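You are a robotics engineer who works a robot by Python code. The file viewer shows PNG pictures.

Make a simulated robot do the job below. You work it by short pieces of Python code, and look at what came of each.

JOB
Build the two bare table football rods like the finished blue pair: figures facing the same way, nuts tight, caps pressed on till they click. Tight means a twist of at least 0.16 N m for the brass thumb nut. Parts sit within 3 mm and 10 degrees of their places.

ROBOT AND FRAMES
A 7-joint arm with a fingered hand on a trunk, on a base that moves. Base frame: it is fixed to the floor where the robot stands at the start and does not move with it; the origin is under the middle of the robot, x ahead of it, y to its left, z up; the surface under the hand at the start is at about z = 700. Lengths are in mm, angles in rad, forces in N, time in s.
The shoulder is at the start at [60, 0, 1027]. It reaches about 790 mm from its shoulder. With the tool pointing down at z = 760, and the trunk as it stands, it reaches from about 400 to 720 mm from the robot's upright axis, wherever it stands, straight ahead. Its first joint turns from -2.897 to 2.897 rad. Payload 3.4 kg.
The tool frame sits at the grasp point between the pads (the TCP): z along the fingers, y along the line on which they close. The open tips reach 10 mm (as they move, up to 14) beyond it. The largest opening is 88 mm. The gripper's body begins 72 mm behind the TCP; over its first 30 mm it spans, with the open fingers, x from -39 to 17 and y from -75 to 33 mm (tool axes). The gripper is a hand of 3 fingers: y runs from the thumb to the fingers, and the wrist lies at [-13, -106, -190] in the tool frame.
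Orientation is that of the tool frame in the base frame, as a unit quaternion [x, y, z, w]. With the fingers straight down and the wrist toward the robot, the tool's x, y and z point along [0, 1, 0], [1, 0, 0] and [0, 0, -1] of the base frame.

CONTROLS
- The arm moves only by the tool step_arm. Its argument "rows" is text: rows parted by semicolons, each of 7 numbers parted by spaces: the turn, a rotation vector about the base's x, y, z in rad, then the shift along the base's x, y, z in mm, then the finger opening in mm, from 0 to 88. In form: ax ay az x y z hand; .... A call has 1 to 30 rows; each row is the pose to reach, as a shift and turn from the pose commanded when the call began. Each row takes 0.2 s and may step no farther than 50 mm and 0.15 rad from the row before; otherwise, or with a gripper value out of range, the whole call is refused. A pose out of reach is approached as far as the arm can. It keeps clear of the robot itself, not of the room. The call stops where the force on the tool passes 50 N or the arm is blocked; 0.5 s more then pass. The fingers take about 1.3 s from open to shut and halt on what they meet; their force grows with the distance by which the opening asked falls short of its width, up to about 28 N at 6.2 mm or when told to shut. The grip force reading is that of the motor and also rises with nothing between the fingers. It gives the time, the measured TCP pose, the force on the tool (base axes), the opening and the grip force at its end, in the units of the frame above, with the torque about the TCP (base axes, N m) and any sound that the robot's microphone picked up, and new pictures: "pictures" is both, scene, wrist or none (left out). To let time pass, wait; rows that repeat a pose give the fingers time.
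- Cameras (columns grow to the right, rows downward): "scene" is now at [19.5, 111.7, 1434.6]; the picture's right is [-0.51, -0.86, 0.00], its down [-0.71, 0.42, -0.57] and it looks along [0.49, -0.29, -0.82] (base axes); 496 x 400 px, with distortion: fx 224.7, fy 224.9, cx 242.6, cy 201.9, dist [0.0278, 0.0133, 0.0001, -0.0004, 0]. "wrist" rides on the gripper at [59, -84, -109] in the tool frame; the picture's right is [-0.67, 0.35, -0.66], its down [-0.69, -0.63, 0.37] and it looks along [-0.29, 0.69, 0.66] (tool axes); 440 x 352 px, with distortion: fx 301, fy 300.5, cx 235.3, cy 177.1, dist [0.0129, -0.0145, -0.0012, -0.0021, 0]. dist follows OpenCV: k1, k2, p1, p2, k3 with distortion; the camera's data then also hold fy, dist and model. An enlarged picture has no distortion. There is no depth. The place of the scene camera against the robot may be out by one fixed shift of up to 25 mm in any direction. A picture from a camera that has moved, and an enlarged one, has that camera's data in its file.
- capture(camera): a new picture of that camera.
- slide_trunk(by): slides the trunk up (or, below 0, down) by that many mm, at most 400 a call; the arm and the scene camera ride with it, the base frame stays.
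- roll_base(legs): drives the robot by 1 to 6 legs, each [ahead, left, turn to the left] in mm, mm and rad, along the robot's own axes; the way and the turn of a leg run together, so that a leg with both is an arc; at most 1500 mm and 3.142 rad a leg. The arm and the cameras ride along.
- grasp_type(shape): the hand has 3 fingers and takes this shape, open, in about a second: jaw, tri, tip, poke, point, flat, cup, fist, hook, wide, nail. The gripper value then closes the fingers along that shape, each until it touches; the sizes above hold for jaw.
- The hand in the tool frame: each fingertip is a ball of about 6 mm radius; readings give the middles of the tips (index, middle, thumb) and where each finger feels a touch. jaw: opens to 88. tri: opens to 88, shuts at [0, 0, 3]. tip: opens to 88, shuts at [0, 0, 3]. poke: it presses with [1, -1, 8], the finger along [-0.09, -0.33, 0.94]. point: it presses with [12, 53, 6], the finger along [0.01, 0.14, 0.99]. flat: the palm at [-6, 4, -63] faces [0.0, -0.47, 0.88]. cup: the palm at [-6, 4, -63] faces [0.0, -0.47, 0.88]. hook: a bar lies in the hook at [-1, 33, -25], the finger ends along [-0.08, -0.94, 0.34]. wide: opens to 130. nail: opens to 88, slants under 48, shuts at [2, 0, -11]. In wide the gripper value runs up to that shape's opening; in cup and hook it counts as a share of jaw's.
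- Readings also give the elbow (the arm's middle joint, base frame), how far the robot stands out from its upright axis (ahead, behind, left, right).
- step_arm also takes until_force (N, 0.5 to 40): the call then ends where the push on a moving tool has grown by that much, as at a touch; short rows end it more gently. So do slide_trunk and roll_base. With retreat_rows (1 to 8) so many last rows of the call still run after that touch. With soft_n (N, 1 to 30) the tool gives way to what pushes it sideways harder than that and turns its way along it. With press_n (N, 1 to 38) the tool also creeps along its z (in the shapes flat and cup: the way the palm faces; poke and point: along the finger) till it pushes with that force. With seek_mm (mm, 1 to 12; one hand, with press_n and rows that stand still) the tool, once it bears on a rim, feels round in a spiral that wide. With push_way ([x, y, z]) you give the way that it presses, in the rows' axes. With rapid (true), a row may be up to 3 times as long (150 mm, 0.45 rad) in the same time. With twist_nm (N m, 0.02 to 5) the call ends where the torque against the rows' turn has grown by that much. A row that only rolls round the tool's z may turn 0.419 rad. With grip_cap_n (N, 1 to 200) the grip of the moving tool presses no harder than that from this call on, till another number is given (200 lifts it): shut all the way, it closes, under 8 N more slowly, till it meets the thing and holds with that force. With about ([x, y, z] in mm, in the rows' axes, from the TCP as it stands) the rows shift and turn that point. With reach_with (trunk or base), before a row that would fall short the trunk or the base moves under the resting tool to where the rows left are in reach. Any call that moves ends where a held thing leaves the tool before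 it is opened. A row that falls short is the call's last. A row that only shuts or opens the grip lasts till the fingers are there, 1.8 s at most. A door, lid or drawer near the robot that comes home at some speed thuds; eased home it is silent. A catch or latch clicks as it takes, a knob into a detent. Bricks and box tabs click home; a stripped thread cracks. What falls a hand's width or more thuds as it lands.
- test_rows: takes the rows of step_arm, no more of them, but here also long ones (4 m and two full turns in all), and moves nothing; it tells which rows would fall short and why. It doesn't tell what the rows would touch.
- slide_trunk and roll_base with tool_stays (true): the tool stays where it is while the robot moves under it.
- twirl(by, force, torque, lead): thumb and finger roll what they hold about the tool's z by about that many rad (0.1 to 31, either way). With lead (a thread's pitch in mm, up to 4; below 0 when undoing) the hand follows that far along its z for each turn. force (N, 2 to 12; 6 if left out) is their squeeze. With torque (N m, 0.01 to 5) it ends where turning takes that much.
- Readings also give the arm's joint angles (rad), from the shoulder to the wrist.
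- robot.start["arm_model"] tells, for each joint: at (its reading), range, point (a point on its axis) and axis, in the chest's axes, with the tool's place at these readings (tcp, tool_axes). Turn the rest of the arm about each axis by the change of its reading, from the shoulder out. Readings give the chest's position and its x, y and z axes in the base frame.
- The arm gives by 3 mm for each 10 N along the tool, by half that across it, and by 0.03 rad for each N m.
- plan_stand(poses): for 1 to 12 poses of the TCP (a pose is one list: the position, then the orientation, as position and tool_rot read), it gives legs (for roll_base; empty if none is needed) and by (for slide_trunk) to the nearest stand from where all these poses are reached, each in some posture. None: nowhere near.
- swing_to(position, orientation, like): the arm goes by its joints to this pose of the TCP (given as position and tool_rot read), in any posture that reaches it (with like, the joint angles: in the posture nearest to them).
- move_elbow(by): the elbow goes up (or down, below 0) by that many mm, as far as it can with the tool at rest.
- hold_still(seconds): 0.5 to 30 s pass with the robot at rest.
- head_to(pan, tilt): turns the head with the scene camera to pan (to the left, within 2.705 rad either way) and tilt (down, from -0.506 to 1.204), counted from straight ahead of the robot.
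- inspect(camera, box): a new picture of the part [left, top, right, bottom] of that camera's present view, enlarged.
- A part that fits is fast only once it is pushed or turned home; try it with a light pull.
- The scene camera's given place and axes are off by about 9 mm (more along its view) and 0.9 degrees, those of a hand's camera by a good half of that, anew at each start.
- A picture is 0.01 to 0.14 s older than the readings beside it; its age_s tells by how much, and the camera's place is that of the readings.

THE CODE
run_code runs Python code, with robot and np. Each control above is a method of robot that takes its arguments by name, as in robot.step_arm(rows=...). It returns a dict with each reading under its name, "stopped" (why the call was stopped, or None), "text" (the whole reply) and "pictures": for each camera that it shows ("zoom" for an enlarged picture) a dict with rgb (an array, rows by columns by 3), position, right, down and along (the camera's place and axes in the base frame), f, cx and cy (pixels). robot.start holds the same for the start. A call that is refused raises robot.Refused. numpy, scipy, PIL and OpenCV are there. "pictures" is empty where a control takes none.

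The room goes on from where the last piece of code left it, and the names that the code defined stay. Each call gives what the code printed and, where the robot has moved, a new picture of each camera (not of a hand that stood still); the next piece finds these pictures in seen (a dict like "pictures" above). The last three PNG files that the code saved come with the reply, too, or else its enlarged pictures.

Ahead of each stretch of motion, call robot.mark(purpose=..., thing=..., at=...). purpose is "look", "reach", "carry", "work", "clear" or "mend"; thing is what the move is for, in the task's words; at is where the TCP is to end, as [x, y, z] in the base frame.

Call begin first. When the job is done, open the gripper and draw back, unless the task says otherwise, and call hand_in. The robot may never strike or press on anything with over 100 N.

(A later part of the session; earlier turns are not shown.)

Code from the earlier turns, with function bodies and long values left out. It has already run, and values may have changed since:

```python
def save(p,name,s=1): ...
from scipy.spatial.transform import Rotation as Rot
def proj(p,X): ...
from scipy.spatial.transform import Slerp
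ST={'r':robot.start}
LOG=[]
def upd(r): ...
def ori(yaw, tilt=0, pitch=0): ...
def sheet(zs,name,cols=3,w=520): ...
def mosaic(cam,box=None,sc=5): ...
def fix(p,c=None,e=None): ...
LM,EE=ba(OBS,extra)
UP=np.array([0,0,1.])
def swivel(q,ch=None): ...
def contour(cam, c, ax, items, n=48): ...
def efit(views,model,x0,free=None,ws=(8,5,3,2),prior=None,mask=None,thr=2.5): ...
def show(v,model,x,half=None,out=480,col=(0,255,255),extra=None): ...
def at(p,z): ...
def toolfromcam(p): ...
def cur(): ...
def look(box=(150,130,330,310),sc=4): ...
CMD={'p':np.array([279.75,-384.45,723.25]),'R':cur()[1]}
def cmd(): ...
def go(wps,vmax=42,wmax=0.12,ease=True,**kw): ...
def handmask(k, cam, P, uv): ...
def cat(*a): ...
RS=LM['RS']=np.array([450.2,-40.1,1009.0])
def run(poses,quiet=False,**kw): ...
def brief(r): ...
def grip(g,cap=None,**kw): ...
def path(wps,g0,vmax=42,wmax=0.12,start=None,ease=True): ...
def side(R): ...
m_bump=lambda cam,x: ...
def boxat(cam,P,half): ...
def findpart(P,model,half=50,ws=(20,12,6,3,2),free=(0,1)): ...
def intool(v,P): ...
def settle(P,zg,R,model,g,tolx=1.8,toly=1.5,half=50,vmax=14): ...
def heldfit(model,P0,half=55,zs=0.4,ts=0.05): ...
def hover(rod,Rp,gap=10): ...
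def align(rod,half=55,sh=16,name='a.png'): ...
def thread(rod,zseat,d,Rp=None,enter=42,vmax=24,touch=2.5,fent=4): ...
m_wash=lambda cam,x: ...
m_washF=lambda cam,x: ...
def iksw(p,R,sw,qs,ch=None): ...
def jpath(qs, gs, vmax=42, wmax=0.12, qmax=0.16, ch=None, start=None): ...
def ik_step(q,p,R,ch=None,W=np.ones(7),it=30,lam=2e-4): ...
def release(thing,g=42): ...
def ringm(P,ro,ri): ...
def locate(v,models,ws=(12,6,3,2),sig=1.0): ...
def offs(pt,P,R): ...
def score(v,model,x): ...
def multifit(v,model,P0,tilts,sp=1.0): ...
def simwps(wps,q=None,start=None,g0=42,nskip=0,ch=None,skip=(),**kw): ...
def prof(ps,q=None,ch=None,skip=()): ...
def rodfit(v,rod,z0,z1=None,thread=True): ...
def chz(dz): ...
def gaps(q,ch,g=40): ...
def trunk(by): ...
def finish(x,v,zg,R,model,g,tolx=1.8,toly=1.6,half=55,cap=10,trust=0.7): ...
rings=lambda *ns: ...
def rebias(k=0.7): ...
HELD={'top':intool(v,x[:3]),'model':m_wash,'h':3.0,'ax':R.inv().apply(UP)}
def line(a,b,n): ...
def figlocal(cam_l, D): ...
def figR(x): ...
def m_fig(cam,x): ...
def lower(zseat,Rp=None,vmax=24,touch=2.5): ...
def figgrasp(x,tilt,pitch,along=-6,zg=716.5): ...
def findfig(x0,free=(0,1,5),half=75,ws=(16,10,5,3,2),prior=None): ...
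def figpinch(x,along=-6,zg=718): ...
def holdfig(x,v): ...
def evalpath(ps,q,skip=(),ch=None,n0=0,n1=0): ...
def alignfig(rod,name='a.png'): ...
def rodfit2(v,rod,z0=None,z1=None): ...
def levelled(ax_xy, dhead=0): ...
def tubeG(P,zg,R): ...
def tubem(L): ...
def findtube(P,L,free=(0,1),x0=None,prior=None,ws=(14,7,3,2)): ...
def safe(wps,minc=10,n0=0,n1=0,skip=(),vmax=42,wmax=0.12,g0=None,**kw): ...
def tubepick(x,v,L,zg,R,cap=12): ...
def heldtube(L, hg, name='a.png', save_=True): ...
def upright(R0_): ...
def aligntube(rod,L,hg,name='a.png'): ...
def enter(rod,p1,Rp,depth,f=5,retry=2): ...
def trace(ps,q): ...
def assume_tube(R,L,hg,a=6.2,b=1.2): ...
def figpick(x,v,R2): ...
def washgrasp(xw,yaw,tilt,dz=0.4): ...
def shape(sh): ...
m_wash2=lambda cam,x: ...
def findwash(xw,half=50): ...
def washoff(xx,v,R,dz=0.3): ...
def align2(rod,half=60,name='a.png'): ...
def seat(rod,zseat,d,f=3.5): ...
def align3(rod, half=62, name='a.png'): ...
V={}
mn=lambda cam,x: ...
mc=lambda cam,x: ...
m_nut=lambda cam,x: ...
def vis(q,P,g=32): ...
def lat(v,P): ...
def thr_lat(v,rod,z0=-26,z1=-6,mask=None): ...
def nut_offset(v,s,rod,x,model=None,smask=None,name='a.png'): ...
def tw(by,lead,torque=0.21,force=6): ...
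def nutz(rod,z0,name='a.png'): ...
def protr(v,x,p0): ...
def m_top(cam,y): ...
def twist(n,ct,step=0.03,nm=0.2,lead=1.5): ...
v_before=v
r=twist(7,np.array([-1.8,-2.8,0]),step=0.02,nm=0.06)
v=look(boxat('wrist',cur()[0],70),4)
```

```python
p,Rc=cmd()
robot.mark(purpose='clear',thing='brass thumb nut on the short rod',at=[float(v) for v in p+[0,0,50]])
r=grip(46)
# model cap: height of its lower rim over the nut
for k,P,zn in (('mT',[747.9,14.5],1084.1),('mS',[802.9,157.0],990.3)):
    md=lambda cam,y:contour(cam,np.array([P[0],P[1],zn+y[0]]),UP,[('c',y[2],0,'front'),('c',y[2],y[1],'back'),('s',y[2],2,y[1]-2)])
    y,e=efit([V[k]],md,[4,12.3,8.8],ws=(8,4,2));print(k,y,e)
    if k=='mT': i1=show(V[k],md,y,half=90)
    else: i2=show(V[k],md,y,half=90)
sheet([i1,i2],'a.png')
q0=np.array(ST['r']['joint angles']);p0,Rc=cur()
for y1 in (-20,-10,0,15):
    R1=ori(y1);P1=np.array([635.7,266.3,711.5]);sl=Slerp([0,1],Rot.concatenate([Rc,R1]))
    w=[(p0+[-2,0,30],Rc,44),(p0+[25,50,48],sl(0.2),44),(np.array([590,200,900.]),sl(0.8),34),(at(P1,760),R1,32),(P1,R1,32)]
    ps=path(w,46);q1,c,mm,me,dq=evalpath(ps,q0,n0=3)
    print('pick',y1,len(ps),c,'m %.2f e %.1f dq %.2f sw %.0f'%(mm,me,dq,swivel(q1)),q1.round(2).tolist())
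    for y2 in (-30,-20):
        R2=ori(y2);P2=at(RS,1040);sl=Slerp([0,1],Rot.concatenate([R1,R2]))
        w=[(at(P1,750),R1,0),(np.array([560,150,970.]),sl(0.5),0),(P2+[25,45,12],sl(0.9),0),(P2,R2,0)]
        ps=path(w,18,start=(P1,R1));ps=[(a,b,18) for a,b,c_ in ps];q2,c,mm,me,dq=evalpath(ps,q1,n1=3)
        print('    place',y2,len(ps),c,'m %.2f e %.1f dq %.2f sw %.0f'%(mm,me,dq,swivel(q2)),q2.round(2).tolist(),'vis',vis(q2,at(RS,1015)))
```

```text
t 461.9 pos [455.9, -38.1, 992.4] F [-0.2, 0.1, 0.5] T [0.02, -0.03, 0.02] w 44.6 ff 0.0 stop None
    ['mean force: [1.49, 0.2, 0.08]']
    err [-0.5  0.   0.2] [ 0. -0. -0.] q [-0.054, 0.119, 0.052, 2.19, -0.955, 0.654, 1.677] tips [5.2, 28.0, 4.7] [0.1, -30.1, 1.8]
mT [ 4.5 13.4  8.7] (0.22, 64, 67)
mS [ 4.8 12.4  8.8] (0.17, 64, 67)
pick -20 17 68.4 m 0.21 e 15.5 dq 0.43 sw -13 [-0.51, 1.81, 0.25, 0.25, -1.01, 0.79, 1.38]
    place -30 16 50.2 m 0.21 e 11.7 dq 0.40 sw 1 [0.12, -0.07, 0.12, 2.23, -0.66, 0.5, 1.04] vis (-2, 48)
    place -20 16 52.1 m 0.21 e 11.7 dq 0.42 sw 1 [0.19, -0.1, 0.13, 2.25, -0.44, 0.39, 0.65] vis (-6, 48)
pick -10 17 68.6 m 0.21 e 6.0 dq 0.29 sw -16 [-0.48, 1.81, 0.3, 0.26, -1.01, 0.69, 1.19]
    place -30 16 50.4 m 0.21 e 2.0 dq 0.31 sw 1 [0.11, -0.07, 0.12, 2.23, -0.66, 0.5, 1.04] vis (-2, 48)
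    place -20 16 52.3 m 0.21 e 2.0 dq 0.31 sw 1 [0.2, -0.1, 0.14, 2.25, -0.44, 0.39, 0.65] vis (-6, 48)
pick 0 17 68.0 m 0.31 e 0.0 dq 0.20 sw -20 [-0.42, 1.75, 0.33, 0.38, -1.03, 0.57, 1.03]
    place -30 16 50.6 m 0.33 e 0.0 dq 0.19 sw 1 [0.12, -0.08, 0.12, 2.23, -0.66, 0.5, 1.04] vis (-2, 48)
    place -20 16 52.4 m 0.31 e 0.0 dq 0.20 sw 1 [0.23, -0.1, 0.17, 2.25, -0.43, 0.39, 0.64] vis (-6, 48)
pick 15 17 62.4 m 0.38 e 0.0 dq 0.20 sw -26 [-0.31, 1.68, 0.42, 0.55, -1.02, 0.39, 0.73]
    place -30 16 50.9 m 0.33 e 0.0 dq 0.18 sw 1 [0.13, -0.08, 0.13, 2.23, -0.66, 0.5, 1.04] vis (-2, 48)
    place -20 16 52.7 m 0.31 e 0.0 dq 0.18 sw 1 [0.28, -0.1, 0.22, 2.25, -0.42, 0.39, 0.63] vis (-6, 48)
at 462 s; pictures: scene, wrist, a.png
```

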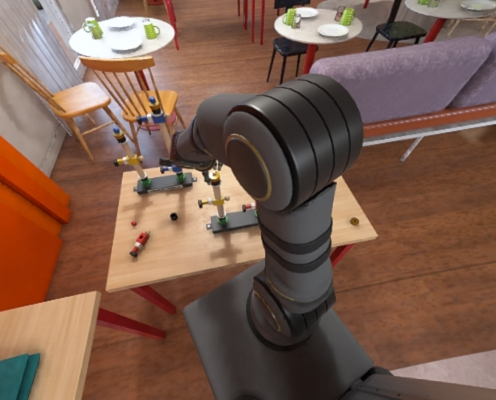

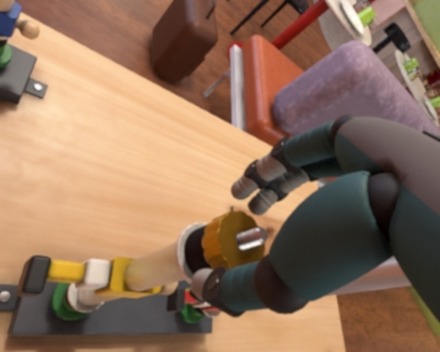

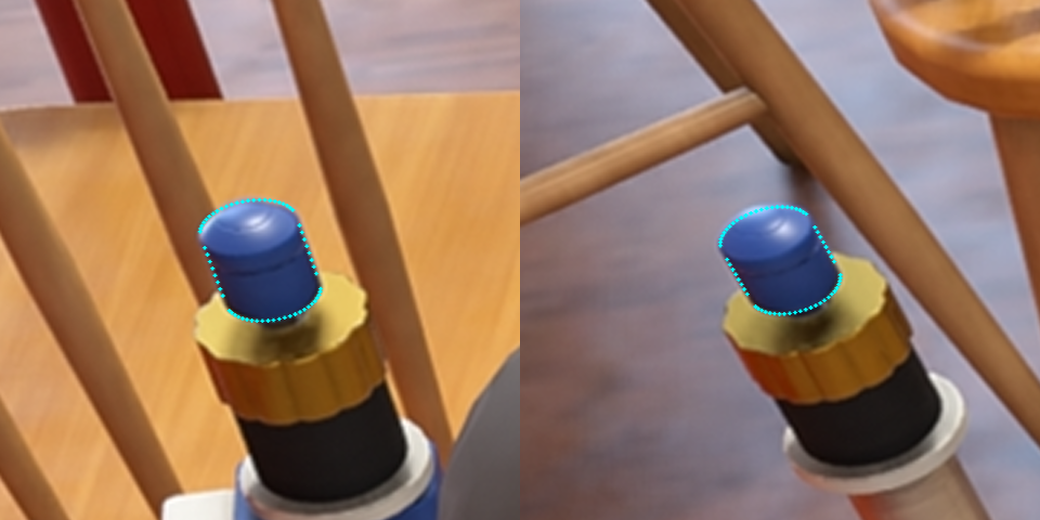

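```python
m_cap=lambda cam,x:contour(cam,x[:3],[x[3],x[4],1],[('c',8.8,0,'back'),('c',8.8,-12.5,'front'),('s',8.8,-10.5,-2)])
LM['cap1']=np.array([635.7,266.3,712.8])
p0,Rc=cmd();R1=ori(12);CC=np.array([-1.5,-0.5,0]);P1=at(LM['cap1']-R1.apply(CC),711.5);sl=Slerp([0,1],Rot.concatenate([Rc,R1]))
robot.mark(purpose='reach',thing='red end cap',at=[float(v) for v in P1])
w=[(p0+[-2,0,30],Rc,44),(p0+[25,50,48],sl(0.2),44),(np.array([590,200,900.]),sl(0.8),34),(at(P1,790),R1,32),(at(P1,742),R1,32)]
r=safe(w,n0=3)
x,v=findpart(LM['cap1'],m_cap,50,ws=(20,10,5,2));print(intool(v,x[:3]))
save(show(v,m_cap,x,out=600,half=200),'a.png')
```

```text
plan: rows 17 clear 60.7 margin 0.38 err 0.0 dq 0.20 sw -21 [-0.32, 1.53, 0.34, 0.72, -1.05, 0.4, 0.9]
t 465.8 pos [633.2, 266.4, 742.5] F [0.2, 0.1, 0.5] T [0.0, 0.0, 0.01] w 32.5 ff 0.1 stop None
    err [-2.5 -1.3  0.1] [-0.1  0.2  0. ] q [-0.335, 1.501, 0.286, 0.761, -0.997, 0.375, 0.904] tips [5.4, 22.4, 3.0] [0.2, -22.6, 1.7]
found [637.8 264.8 712.8] shift [ 2.1 -1.5  0. ] (0.56, 55, 66)
[-2.9  3.9 28.8]
at 466 s; pictures: scene, wrist, a.png
```

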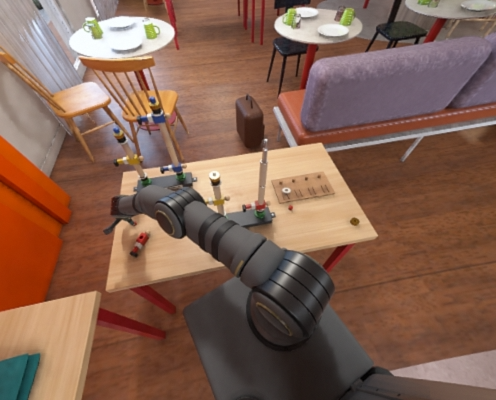

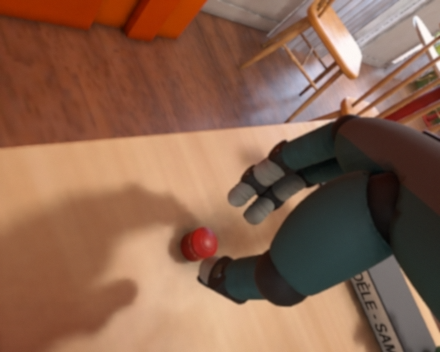

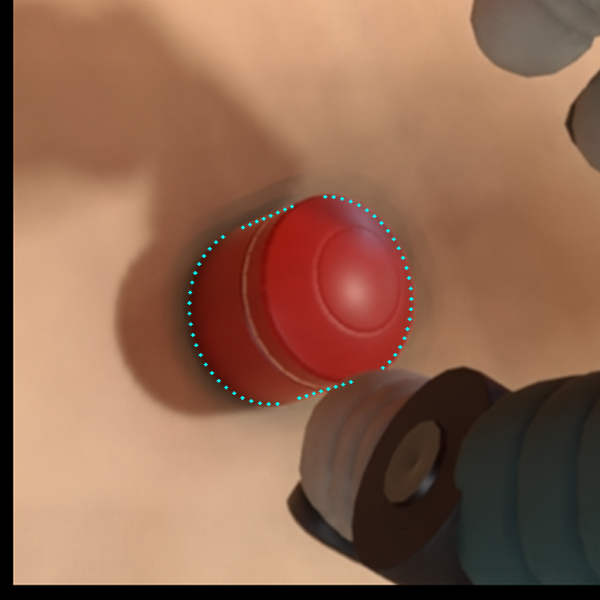

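```python
def down_to(x,v,R,ct,zt,g,model,half=55,tol=(1.5,2.0),cap=10,k=0.5,vmax=10):
    pw,Rw=toolfromcam(v);p,Rc=cmd();e=cur()[0]-p
    d=x[:3]-Rw.apply(ct)-pw;T=p+d+k*e;T[2]=zt
    r=go([(T,R,g)],vmax=vmax)
    x,v=findpart(x[:3],model,half,ws=(12,6,3,2));c=intool(v,x[:3]);print('in tool',c);dd=c[:2]-ct[:2]
    if np.abs(dd).max()>5: print('too far');return x,v,False
    if abs(dd[0])>tol[0] or abs(dd[1])>tol[1]: run([(cmd()[0]+R.apply([dd[0],dd[1],0])*0.85,R,g)])
    grip(0,cap=cap);return x,v,True
x,v,ok=down_to(x,v,R1,CC,711.8,32,m_cap)
print(ST['r']['fingertips'])
xh,vh=heldfit(m_cap,x[:3],ts=0.03)
save(show(vh,m_cap,xh,out=600,half=200),'a.png')
```

```text
t 467.1 pos [636.8, 266.5, 712.3] F [0.2, -0.2, -0.6] T [0.01, 0.03, 0.0] w 32.5 ff 0.1 stop None
    err [-2.  -0.5  1. ] [-0.1  0.2 -0. ] q [-0.342, 1.669, 0.351, 0.539, -0.962, 0.412, 0.78] tips [5.4, 22.4, 3.0] [0.2, -22.6, 1.7]
found [637.9 265.5 712.8] shift [0.1 0.7 0. ] (0.34, 55, 66)
in tool [-0.7  0.4  0.5]
t 469.0 pos [636.9, 266.6, 712.2] F [-0.6, -0.6, 0.2] T [0.02, 0.0, 0.03] w 11.7 ff 7.3 stop None
    ['mean force: [0.23, 0.16, 0.13]', 'touch: [[4.0, 6.0, 2.8], [-6.8, 5.1, 3.3], [-0.2, -9.4, 1.5]]']
    err [-2.  -0.4  0.9] [-0.1  0.2 -0. ] q [-0.344, 1.67, 0.351, 0.539, -0.962, 0.412, 0.782] tips [4.8, 10.1, 2.9] [0.2, -13.9, 2.1]
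[[4.8, 10.1, 2.9], [-9.3, 8.1, 3.4], [0.2, -13.9, 2.1]]
held [635.6 265.7 716.1] tilt [-0.2 -2.4] (0.15, 31, 72) tool [-0.2 -1.9 -2.9]
at 469 s; pictures: scene, wrist, a.png
```

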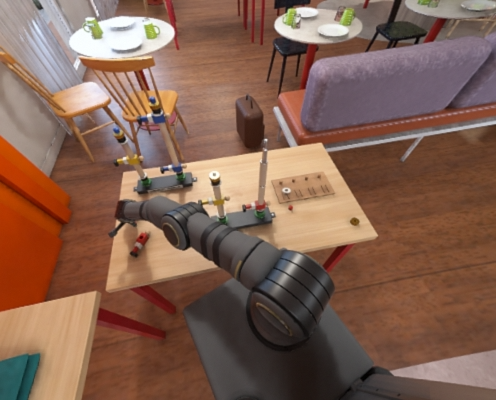

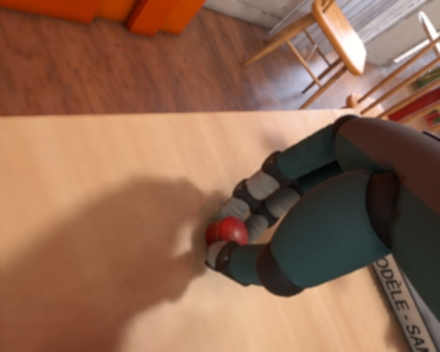

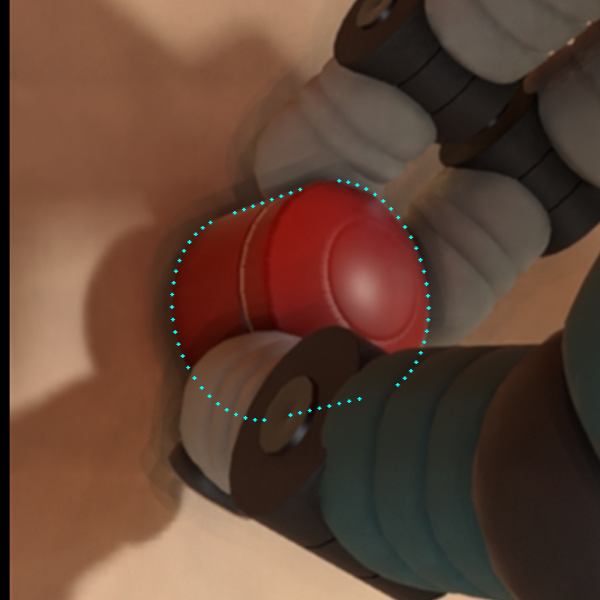

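```python
mm_=lambda cam,y:contour(cam,y[:3],UP,[('c',y[3],0,'back'),('c',y[3],-y[4],'front'),('s',y[3],-10.5,-2),('c',y[3],-y[5],'front'),('c',y[6],y[7],'all')])
y,e=efit([v],mm_,[*x[:3],8.8,12.5,3.5,4.8,3.0],ws=(8,4,2),mask=handmask,prior=lambda y:np.r_[(y[3]-8.9)*10,(y[2]-y[4]-700.3)*10]);print(y,e,intool(v,y[:3]))
CAPP=y[3:].copy()
m_cap=lambda cam,x:contour(cam,x[:3],[x[3],x[4],1],[('c',CAPP[0],0,'back'),('c',CAPP[0],-CAPP[1],'front'),('s',CAPP[0],-10.5,-2),('c',CAPP[0],-CAPP[2],'front'),('c',CAPP[3],CAPP[4],'all')])
pw,Rw=toolfromcam(vh);P0=pw+Rw.apply([-1.5,-1.1,-1])
xh,e=efit([vh],m_cap,[*P0,0,0],ws=(8,4,2),mask=handmask,prior=lambda x:(x[:2]-P0[:2])/1.0);print(xh[:3],np.degrees(xh[3:]),e,intool(vh,xh[:3]))
sheet([show(v,mm_,y,out=700,half=130),show(vh,m_cap,xh,out=700,half=130)],'a.png',w=700)
```

```text
[637.9 265.4 713.    8.9  12.7   3.3   5.2   3.4] (0.23, 122, 146) [-0.8  0.3  0.3]
[636.7 265.3 714.6] [-2.7 -1.5] (0.21, 69, 143) [-0.9 -0.9 -1.3]
at 469 s; pictures: a.png
```

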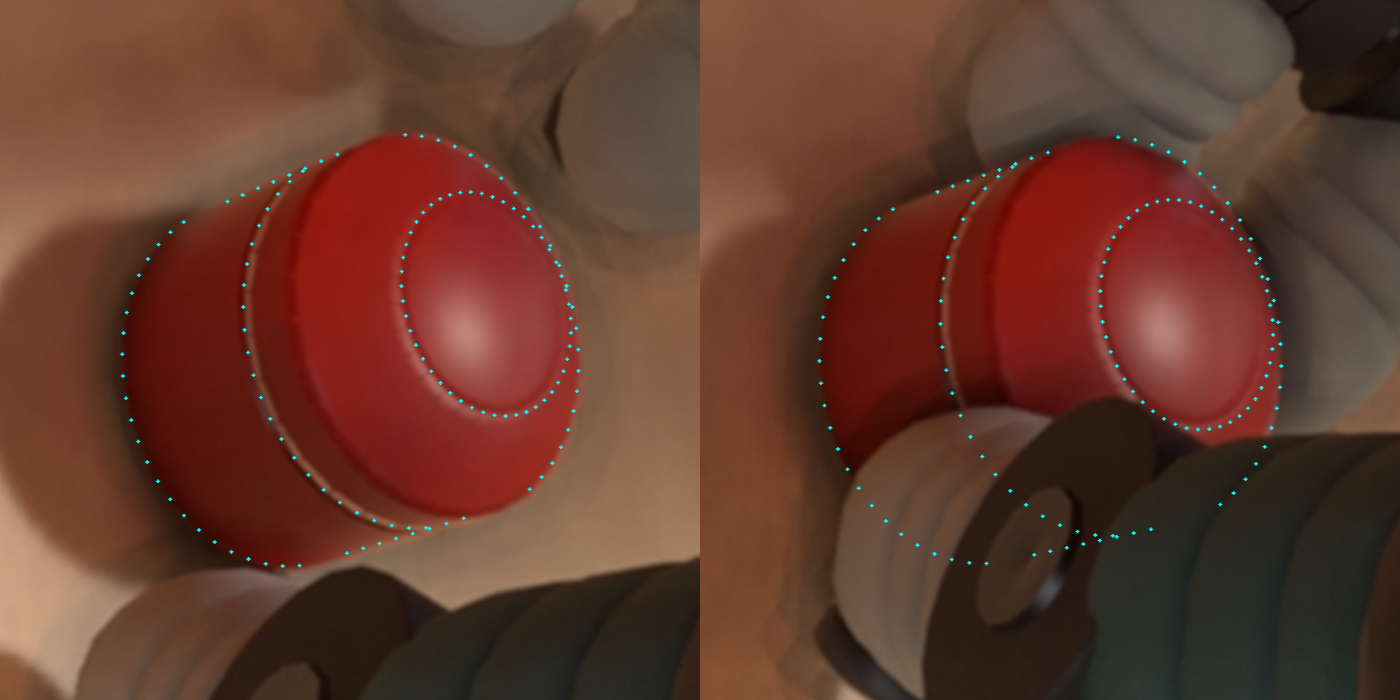

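```python
HELD.clear();HELD.update(top=np.array([-1.2,-0.8,-0.7]),ax=np.array([0,0,-1.]),h=12.7,model=m_cap)
P1=cmd()[0];R2=ori(-30);P2=hover(RS,R2,13);sl=Slerp([0,1],Rot.concatenate([R1,R2]))
robot.mark(purpose='carry',thing='red end cap onto the short rod',at=[float(v) for v in hover(RS,R2,-10)])
w=[(at(P1,750),R1,0),(np.array([560,150,970.]),sl(0.5),0),(P2+[22,38,14],sl(0.92),0),(P2,R2,0)]
r=safe(w,n0=2,n1=3,g0=18)
def capfit(half=90):
    v=look(boxat('wrist',cur()[0]-[0,0,15],half),4);s=mosaic('scene',boxat('scene',cur()[0]-[0,0,12],41),6)
    pw,Rw=toolfromcam(v);P0=pw+Rw.apply(HELD['top'])
    x,e=efit([v],m_cap,[*P0,0,0],ws=(8,4,2),mask=handmask,prior=lambda x:(x[:3]-P0)/[1,1,0.5]);print('cap',x[:3],np.degrees(x[3:]),e,'tool',intool(v,x[:3]));return x,v,s
x,v,s=capfit()
sheet([show(v,m_cap,x,out=780,half=300,extra=np.array([RS])),show(s,m_cap,x,out=780,half=130,extra=np.array([RS]))],'a.png',w=780)
```

```text
plan: rows 16 clear 48.4 margin 0.33 err 0.0 dq 0.19 sw 0 [0.04, -0.06, 0.04, 2.24, -0.7, 0.49, 1.08]
t 473.3 pos [448.1, -40.5, 1034.3] F [-0.7, -0.4, 0.4] T [-0.02, -0.02, -0.03] w 10.9 ff 9.6 stop None
    ['touch: [[4.8, 7.0, 3.1], [-6.9, 5.7, 2.7], [0.7, -10.1, 1.5]]']
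    err [-3.1  0.1  0.6] [ 0.1  0.  -0.1] q [0.072, -0.073, 0.075, 2.248, -0.681, 0.49, 1.059] tips [4.8, 10.1, 2.9] [0.7, -13.1, 2.3]
cap [ 448.   -39.2 1036.5] [-2.9 -2.1] (0.25, 58, 144) tool [-1.2  0.  -1.5]
at 473 s; pictures: scene, wrist, a.png
```

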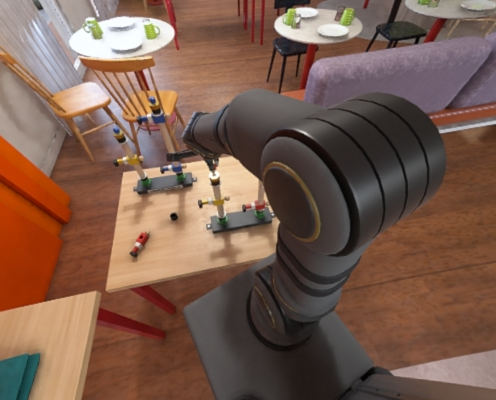

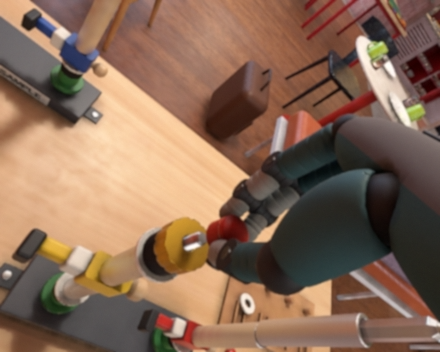

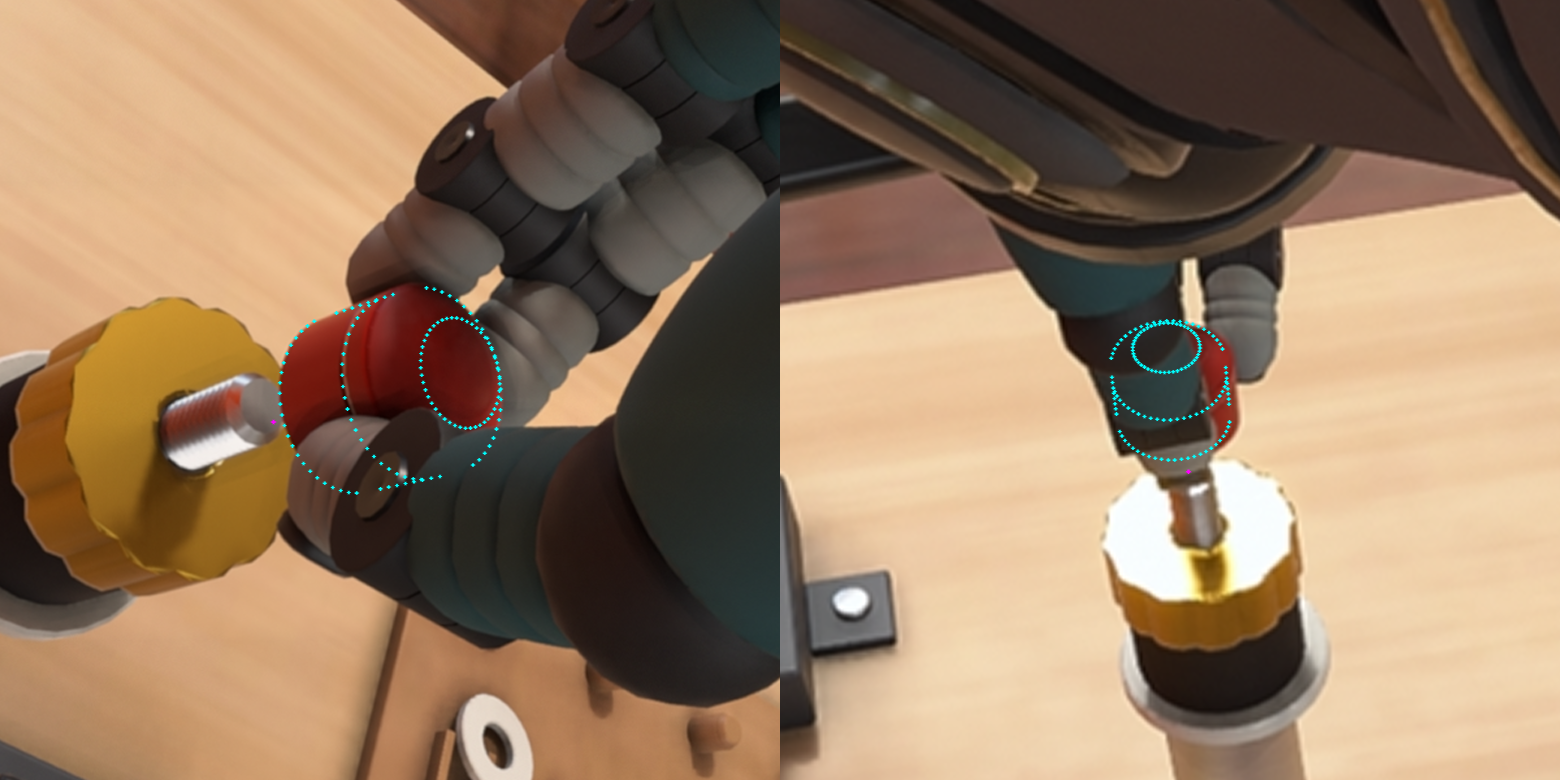

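```python
def cap_offset(v,s,rod,x,smask=None,name='a.png',ztop=14.2):
    lw=lat(v,rod);ls=lat(s,rod)
    # rod with its nut, sideways shift and height
    def rm(l): return lambda cam,k:cat(contour(cam,at(rod[:2]+k[0]*l,rod[2]+k[1]),UP,[('s',3.95,-11,-3,12),('c',15.6,-ztop,'front'),('s',15.9,-ztop-10,-ztop-2)]))
    kw,ew=efit([v],rm(lw),[0.,0.],ws=(12,6,3,2),mask=handmask)
    ax=np.array([x[3],x[4],1]);ax/=np.linalg.norm(ax);b=x[:3]-ax*HELD['h']
    dw=(b[:2]-rod[:2])@lw-kw[0]
    p,Rc=cur();ba=p+Rc.apply(HELD['top'])-ax*HELD['h']-rod
    ims=[show(v,m_cap,x,out=780,half=330,extra=rm(lw)(fix(v),kw)[0])]
    print('wrist: rod',kw,ew,'bottom-rod %.2f'%dw,lw,'arm',ba,'wrist+known',b-rod,'tracking',p-CMD['p']);d=None
    if s is not None:
        ks,es=efit([s],rm(ls),[0.,0.],ws=(8,4,2))
        md=lambda cam,k:contour(cam,np.r_[x[:2]+k[0]*ls,x[2]],ax,[('s',8.9,-11,-1,14)])
        k,e=efit([s],md,[-1.],ws=(6,3,2),mask=smask);ds=(b[:2]-rod[:2])@ls+k[0]-ks[0]
        d=np.linalg.solve(np.array([lw,ls]),[dw,ds]);print('scene: rod',ks,es,'part',k,e,'bottom-rod %.2f'%ds,ls,'two views',d)
        ims.append(show(s,md,k,out=780,half=130,extra=rm(ls)(fix(s),ks)[0]))
    sheet(ims,name,w=780);return d
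cs=np.atleast_2d(proj(fix(s),x[:3]))[0]
d=cap_offset(v,s,RS,x,smask=lambda k,cam,P,uv:(uv[:,0]>cs[0]+5))
```

```text
wrist: rod [ 2.1 -0.9] (0.29, 62, 66) bottom-rod -2.96 [0.9 0.4] arm [-2.5  0.6 13.6] wrist+known [-1.5  1.4 14.8] tracking [-3.1  0.1  0.6]
scene: rod [ 0. -0.] (0.25, 64, 66) part [-1.2] (0.23, 14, 29) bottom-rod -0.44 [0.3 0.9] two views [-3.6  0.8]
at 473 s; pictures: a.png
```

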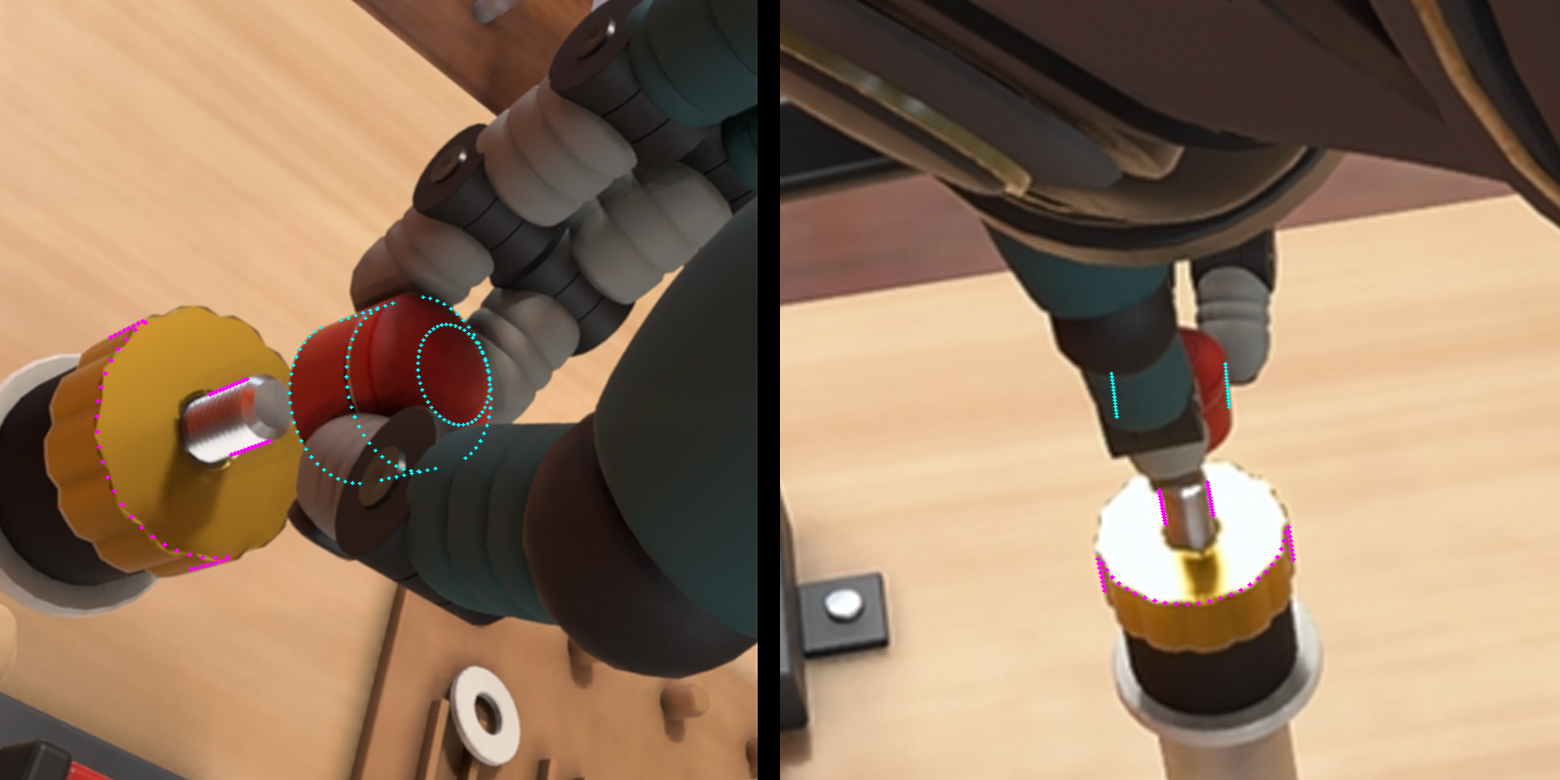

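```python
p,Rc=cmd();p=p+[2.3,-0.75,0]
r=run([(p+[0,0,-4],Rc,0),(p+[0,0,-8],Rc,0),(p+[0,0,-10.5],Rc,0)],until_force=3)
x,v,s=capfit();cs=np.atleast_2d(proj(fix(s),x[:3]))[0]
d=cap_offset(v,s,RS,x,smask=lambda k,cam,P,uv:(uv[:,0]>cs[0]+5))
```

```text
t 474.4 pos [451.6, -39.9, 1023.9] F [0.7, -0.2, -0.4] T [-0.01, 0.0, 0.01] w 10.9 ff 10.4 stop None
    ['touch: [[4.3, 7.5, 2.9], [-7.1, 4.3, 2.1], [0.9, -10.6, 0.6]]']
    err [-2.4  0.3  0.2] [ 0.1  0.1 -0. ] q [0.077, -0.035, 0.079, 2.246, -0.731, 0.463, 1.114] tips [4.8, 10.1, 2.9] [0.7, -13.1, 2.3]
cap [ 450.5  -40.9 1025.2] [-2.7 -2.3] (0.3, 50, 144) tool [-1.2 -0.1 -1.7]
wrist: rod [-0.5  0.2] (0.39, 47, 66) bottom-rod 1.21 [0.9 0.4] arm [0.5 0.  2.7] wrist+known [ 0.9 -0.3  3.5] tracking [-2.4  0.3  0.2]
scene: rod [0.1 0.3] (0.24, 58, 66) part [1.3] (0.18, 14, 29) bottom-rod 1.23 [0.3 0.9] two views [0.9 1. ]
at 474 s; pictures: scene, wrist, a.png
```

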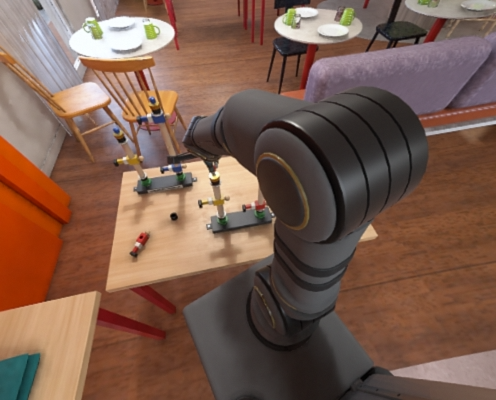

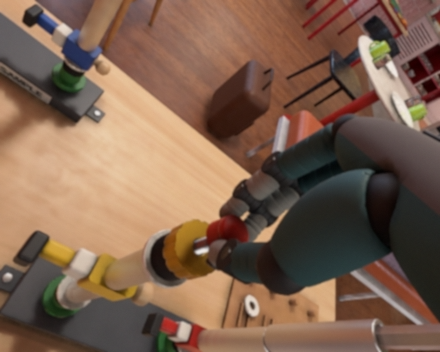

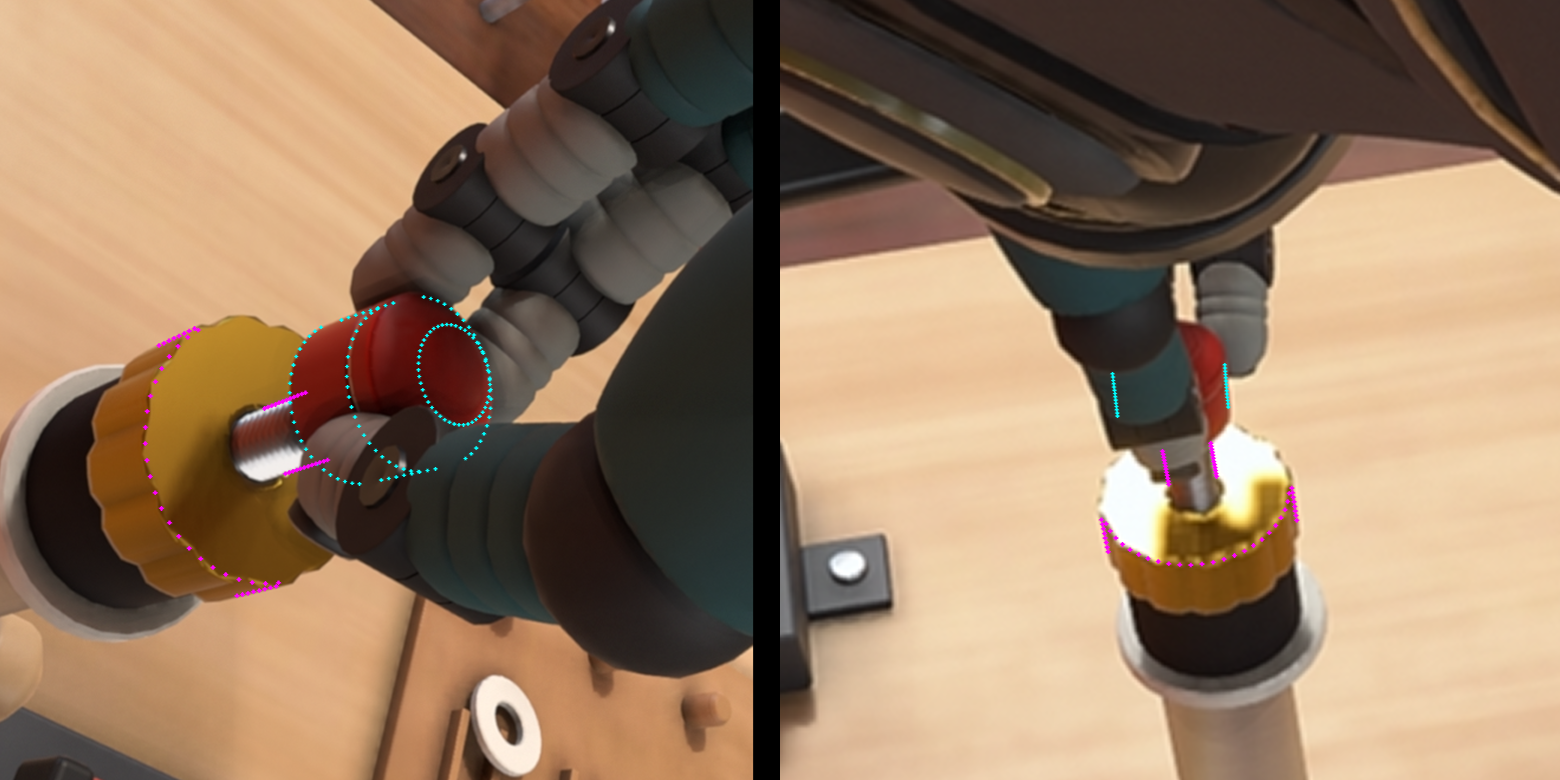

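```python
HELD['top']=np.array([-1.2,-0.4,-1.3]);off=11.4
p,Rc=cmd();p=p+[-0.9,-0.8,0]
r=run([(p+[0,0,-k],Rc,0) for k in (0.8,2.2,3.7,5.2,6.7,8.2,9.7,11.2,12.7,14.2)],until_force=4);print('bottom below tip',RS[2]-(cur()[0][2]-off));print(r['text'])
x,v,s=capfit();cs=np.atleast_2d(proj(fix(s),x[:3]))[0]
d=cap_offset(v,s,RS,x,smask=lambda k,cam,P,uv:(uv[:,0]>cs[0]+5))
```

```text
t 476.7 pos [450.6, -42.2, 1010.4] F [-1.6, 1.1, 1.8] T [-0.02, -0.01, 0.0] w 10.9 ff 10.3 stop None
    ['touch: [[4.2, 6.8, 2.7], [-5.9, 4.1, 2.5], [1.8, -10.0, 1.3]]']
    err [-2.  -0.6  0.6] [ 0.2  0.1 -0. ] q [0.08, -0.005, 0.08, 2.264, -0.801, 0.429, 1.189] tips [4.8, 10.1, 2.9] [0.2, -13.3, 1.8]
bottom below tip 10.522166773157664
t: 476.7
position: [450.6, -42.2, 1010.4]
tool_rot: [0.866, 0.5, 0.0, -0.002]
force: [-1.6, 1.1, 1.8]
wrist_torque: [-0.02, -0.01, 0.0]
width: 10.9
finger_force: 10.3
shape: jaw
fingertips: [[4.8, 10.1, 2.9], [-9.4, 7.8, 2.7], [0.2, -13.3, 1.8]]
touch: [[4.2, 6.8, 2.7], [-5.9, 4.1, 2.5], [1.8, -10.0, 1.3]]
joint angles: [0.08, -0.005, 0.08, 2.264, -0.801, 0.429, 1.189]
elbow: [91.1, -1.4, 1370.0]
joints allow a turn about the tool's z of: [2.967, -0.175]
trunk travel left (down, up): [-584.0, 6.0]
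robot x, y, heading: [0.3, -2.5, -0.004]
stands out: [487.0, 245.0, 238.0, 237.0]
chest position: [-0.4, 1.0, 1110.0]
chest axes: [[1.0, 0.0, 0.0008], [0.0, 1.0, -0.0006], [-0.0008, 0.0006, 1.0]]
head pan, tilt: [-0.536, 0.97]
cap [ 450.4  -41.  1012.2] [-2.  -2.3] (0.27, 64, 144) tool [-0.3 -0.8 -2.8]
wrist: rod [-0.1 -0.1] (0.45, 39, 66) bottom-rod 0.61 [0.9 0.4] arm [  0.2  -1.9 -10.5] wrist+known [ 0.7 -0.3 -9.5] tracking [-2.  -0.6  0.6]
scene: rod [0.1 2.4] (0.26, 51, 66) part [1.] (0.25, 14, 29) bottom-rod 0.80 [0.3 0.9] two views [0.3 0.7]
at 477 s; pictures: scene, wrist, a.png
```

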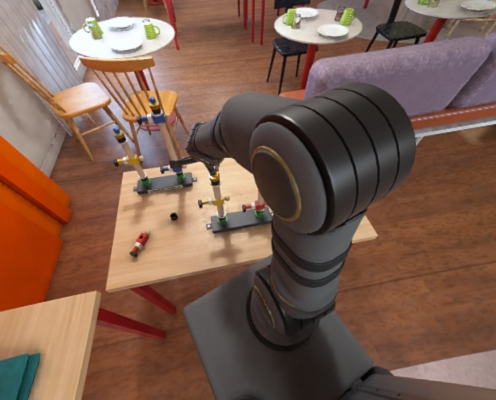

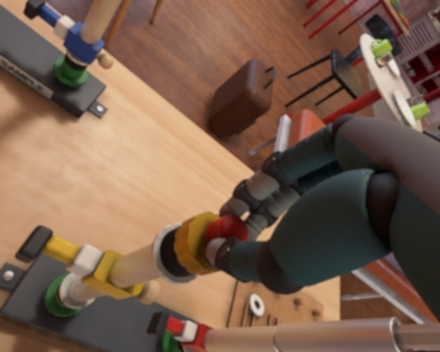

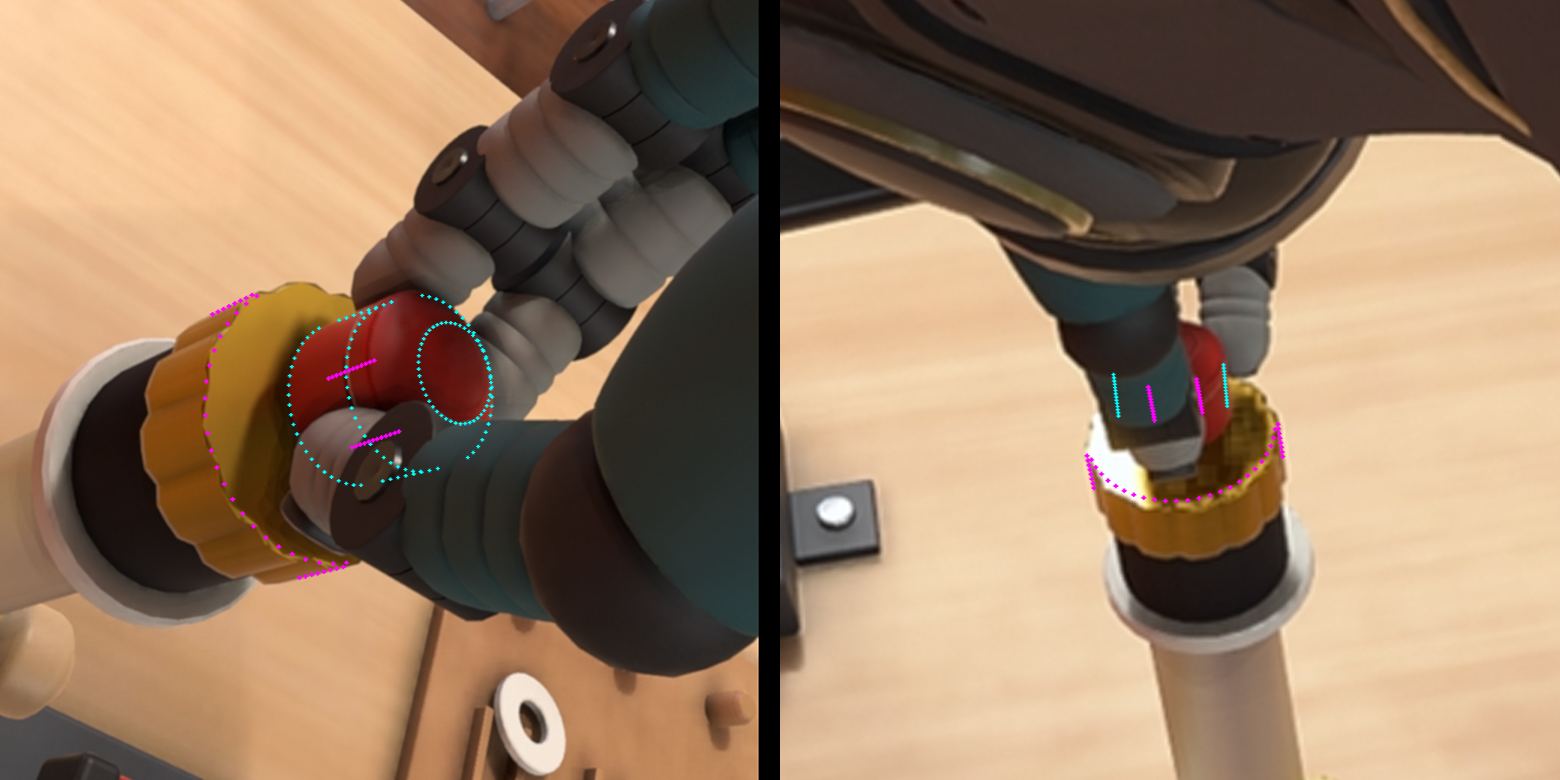

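```python
p,Rc=cmd();p=p+[-0.2,0.3,0]
robot.mark(purpose='work',thing='red end cap on the short rod',at=[float(v) for v in p-[0,0,2]])
r=run([(p+[0,0,-k],Rc,0) for k in (0,0.3,1,2,3,4,5,6,7)],until_force=15,grip_cap_n=18);print('bottom below tip',RS[2]-(cur()[0][2]-off));print(r['text'])
x,v,s=capfit();save(v,'a.png')
```

```text
t 478.9 pos [451.1, -42.3, 1007.1] F [-5.4, 1.3, 10.1] T [0.01, 0.01, 0.01] w 8.7 ff 17.8 stop None
    ['touch: [[6.5, 8.0, 3.4], [-5.9, 4.9, 3.2], [0.0, -9.0, 0.6]]', 'heard: snap']
    err [-1.3 -1.2  4.9] [ 0.  -0.1  0.1] q [0.08, 0.003, 0.08, 2.271, -0.831, 0.419, 1.22] tips [6.7, 9.4, 3.6] [-1.3, -12.3, 0.8]
bottom below tip 13.18878774895336
t: 478.9
position: [451.1, -42.3, 1007.1]
tool_rot: [0.866, 0.501, 0.0, 0.0]
force: [-5.4, 1.3, 10.1]
wrist_torque: [0.01, 0.01, 0.01]
width: 8.7
finger_force: 17.8
shape: jaw
fingertips: [[6.7, 9.4, 3.6], [-10.1, 5.8, 2.1], [-1.3, -12.3, 0.8]]
touch: [[6.5, 8.0, 3.4], [-5.9, 4.9, 3.2], [0.0, -9.0, 0.6]]
joint angles: [0.08, 0.003, 0.08, 2.271, -0.831, 0.419, 1.22]
elbow: [93.6, 0.6, 1370.1]
joints allow a turn about the tool's z of: [2.967, -0.175]
trunk travel left (down, up): [-584.0, 6.0]
robot x, y, heading: [0.3, -2.5, -0.004]
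stands out: [486.0, 245.0, 238.0, 237.0]
chest position: [-2.0, 0.1, 1111.0]
chest axes: [[1.0, 0.0, 0.0018], [0.0, 1.0, -0.0007], [-0.0018, 0.0007, 1.0]]
head pan, tilt: [-0.536, 0.97]
heard: snap
cap [ 450.2  -42.6 1009.2] [ 1. -8.] (0.5, 30, 144) tool [-1.6 -0.7 -1.9]
at 479 s; pictures: scene, wrist, a.png
```

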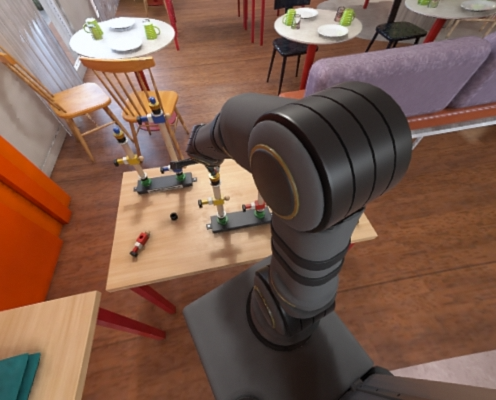

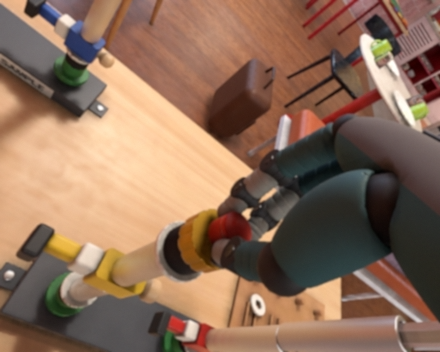

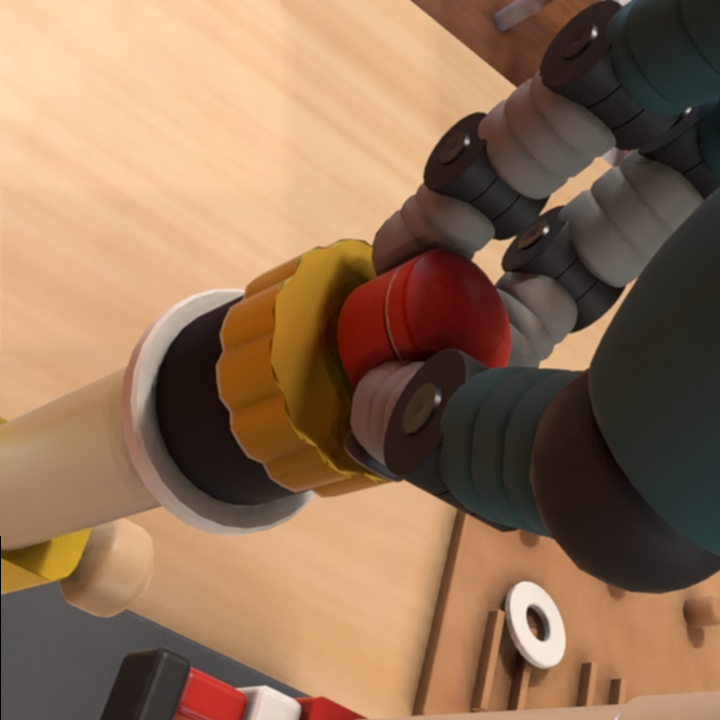

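```python
p,Rc=cmd();p=p+[-0.6,0.1,0]
r=run([(p+[0,0,k],Rc,0) for k in (1.8,3.4,4.6,5.6,6.4,7.0)],until_force=13,grip_cap_n=12);print('bottom below tip',RS[2]-(cur()[0][2]-off));print(r['text'])
x,v,s=capfit();save(v,'a.png')
```

```text
t 480.4 pos [450.2, -41.9, 1009.3] F [-0.3, -1.1, -1.3] T [-0.01, -0.02, 0.02] w 8.2 ff 12.1 stop None
    ['touch: [[4.7, 7.3, 3.2], [-5.0, 5.4, 3.2], [2.1, -9.8, 0.5]]']
    err [-1.8 -1.4  0. ] [0.1 0.1 0.1] q [0.08, -0.009, 0.079, 2.274, -0.812, 0.424, 1.199] tips [6.3, 10.5, 3.0] [1.3, -13.1, 1.9]
bottom below tip 11.091144819847955
t: 480.4
position: [450.2, -41.9, 1009.3]
tool_rot: [0.866, 0.501, -0.001, -0.001]
force: [-0.3, -1.1, -1.3]
wrist_torque: [-0.01, -0.02, 0.02]
width: 8.2
finger_force: 12.1
shape: jaw
fingertips: [[6.3, 10.5, 3.0], [-8.5, 6.1, 2.9], [1.3, -13.1, 1.9]]
touch: [[4.7, 7.3, 3.2], [-5.0, 5.4, 3.2], [2.1, -9.8, 0.5]]
joint angles: [0.08, -0.009, 0.079, 2.274, -0.812, 0.424, 1.199]
elbow: [92.6, 0.3, 1372.4]
joints allow a turn about the tool's z of: [2.967, -0.175]
trunk travel left (down, up): [-584.0, 6.0]
robot x, y, heading: [0.3, -2.5, -0.004]
stands out: [486.0, 245.0, 237.0, 237.0]
chest position: [-1.0, 0.6, 1110.6]
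chest axes: [[1.0, 0.0, 0.0006], [0.0, 1.0, -0.0005], [-0.0006, 0.0005, 1.0]]
head pan, tilt: [-0.536, 0.97]
cap [ 450.3  -40.9 1013. ] [-2.8 -1.6] (0.3, 66, 144) tool [ 0.8 -0.7 -3.6]
at 480 s; pictures: scene, wrist, a.png
```

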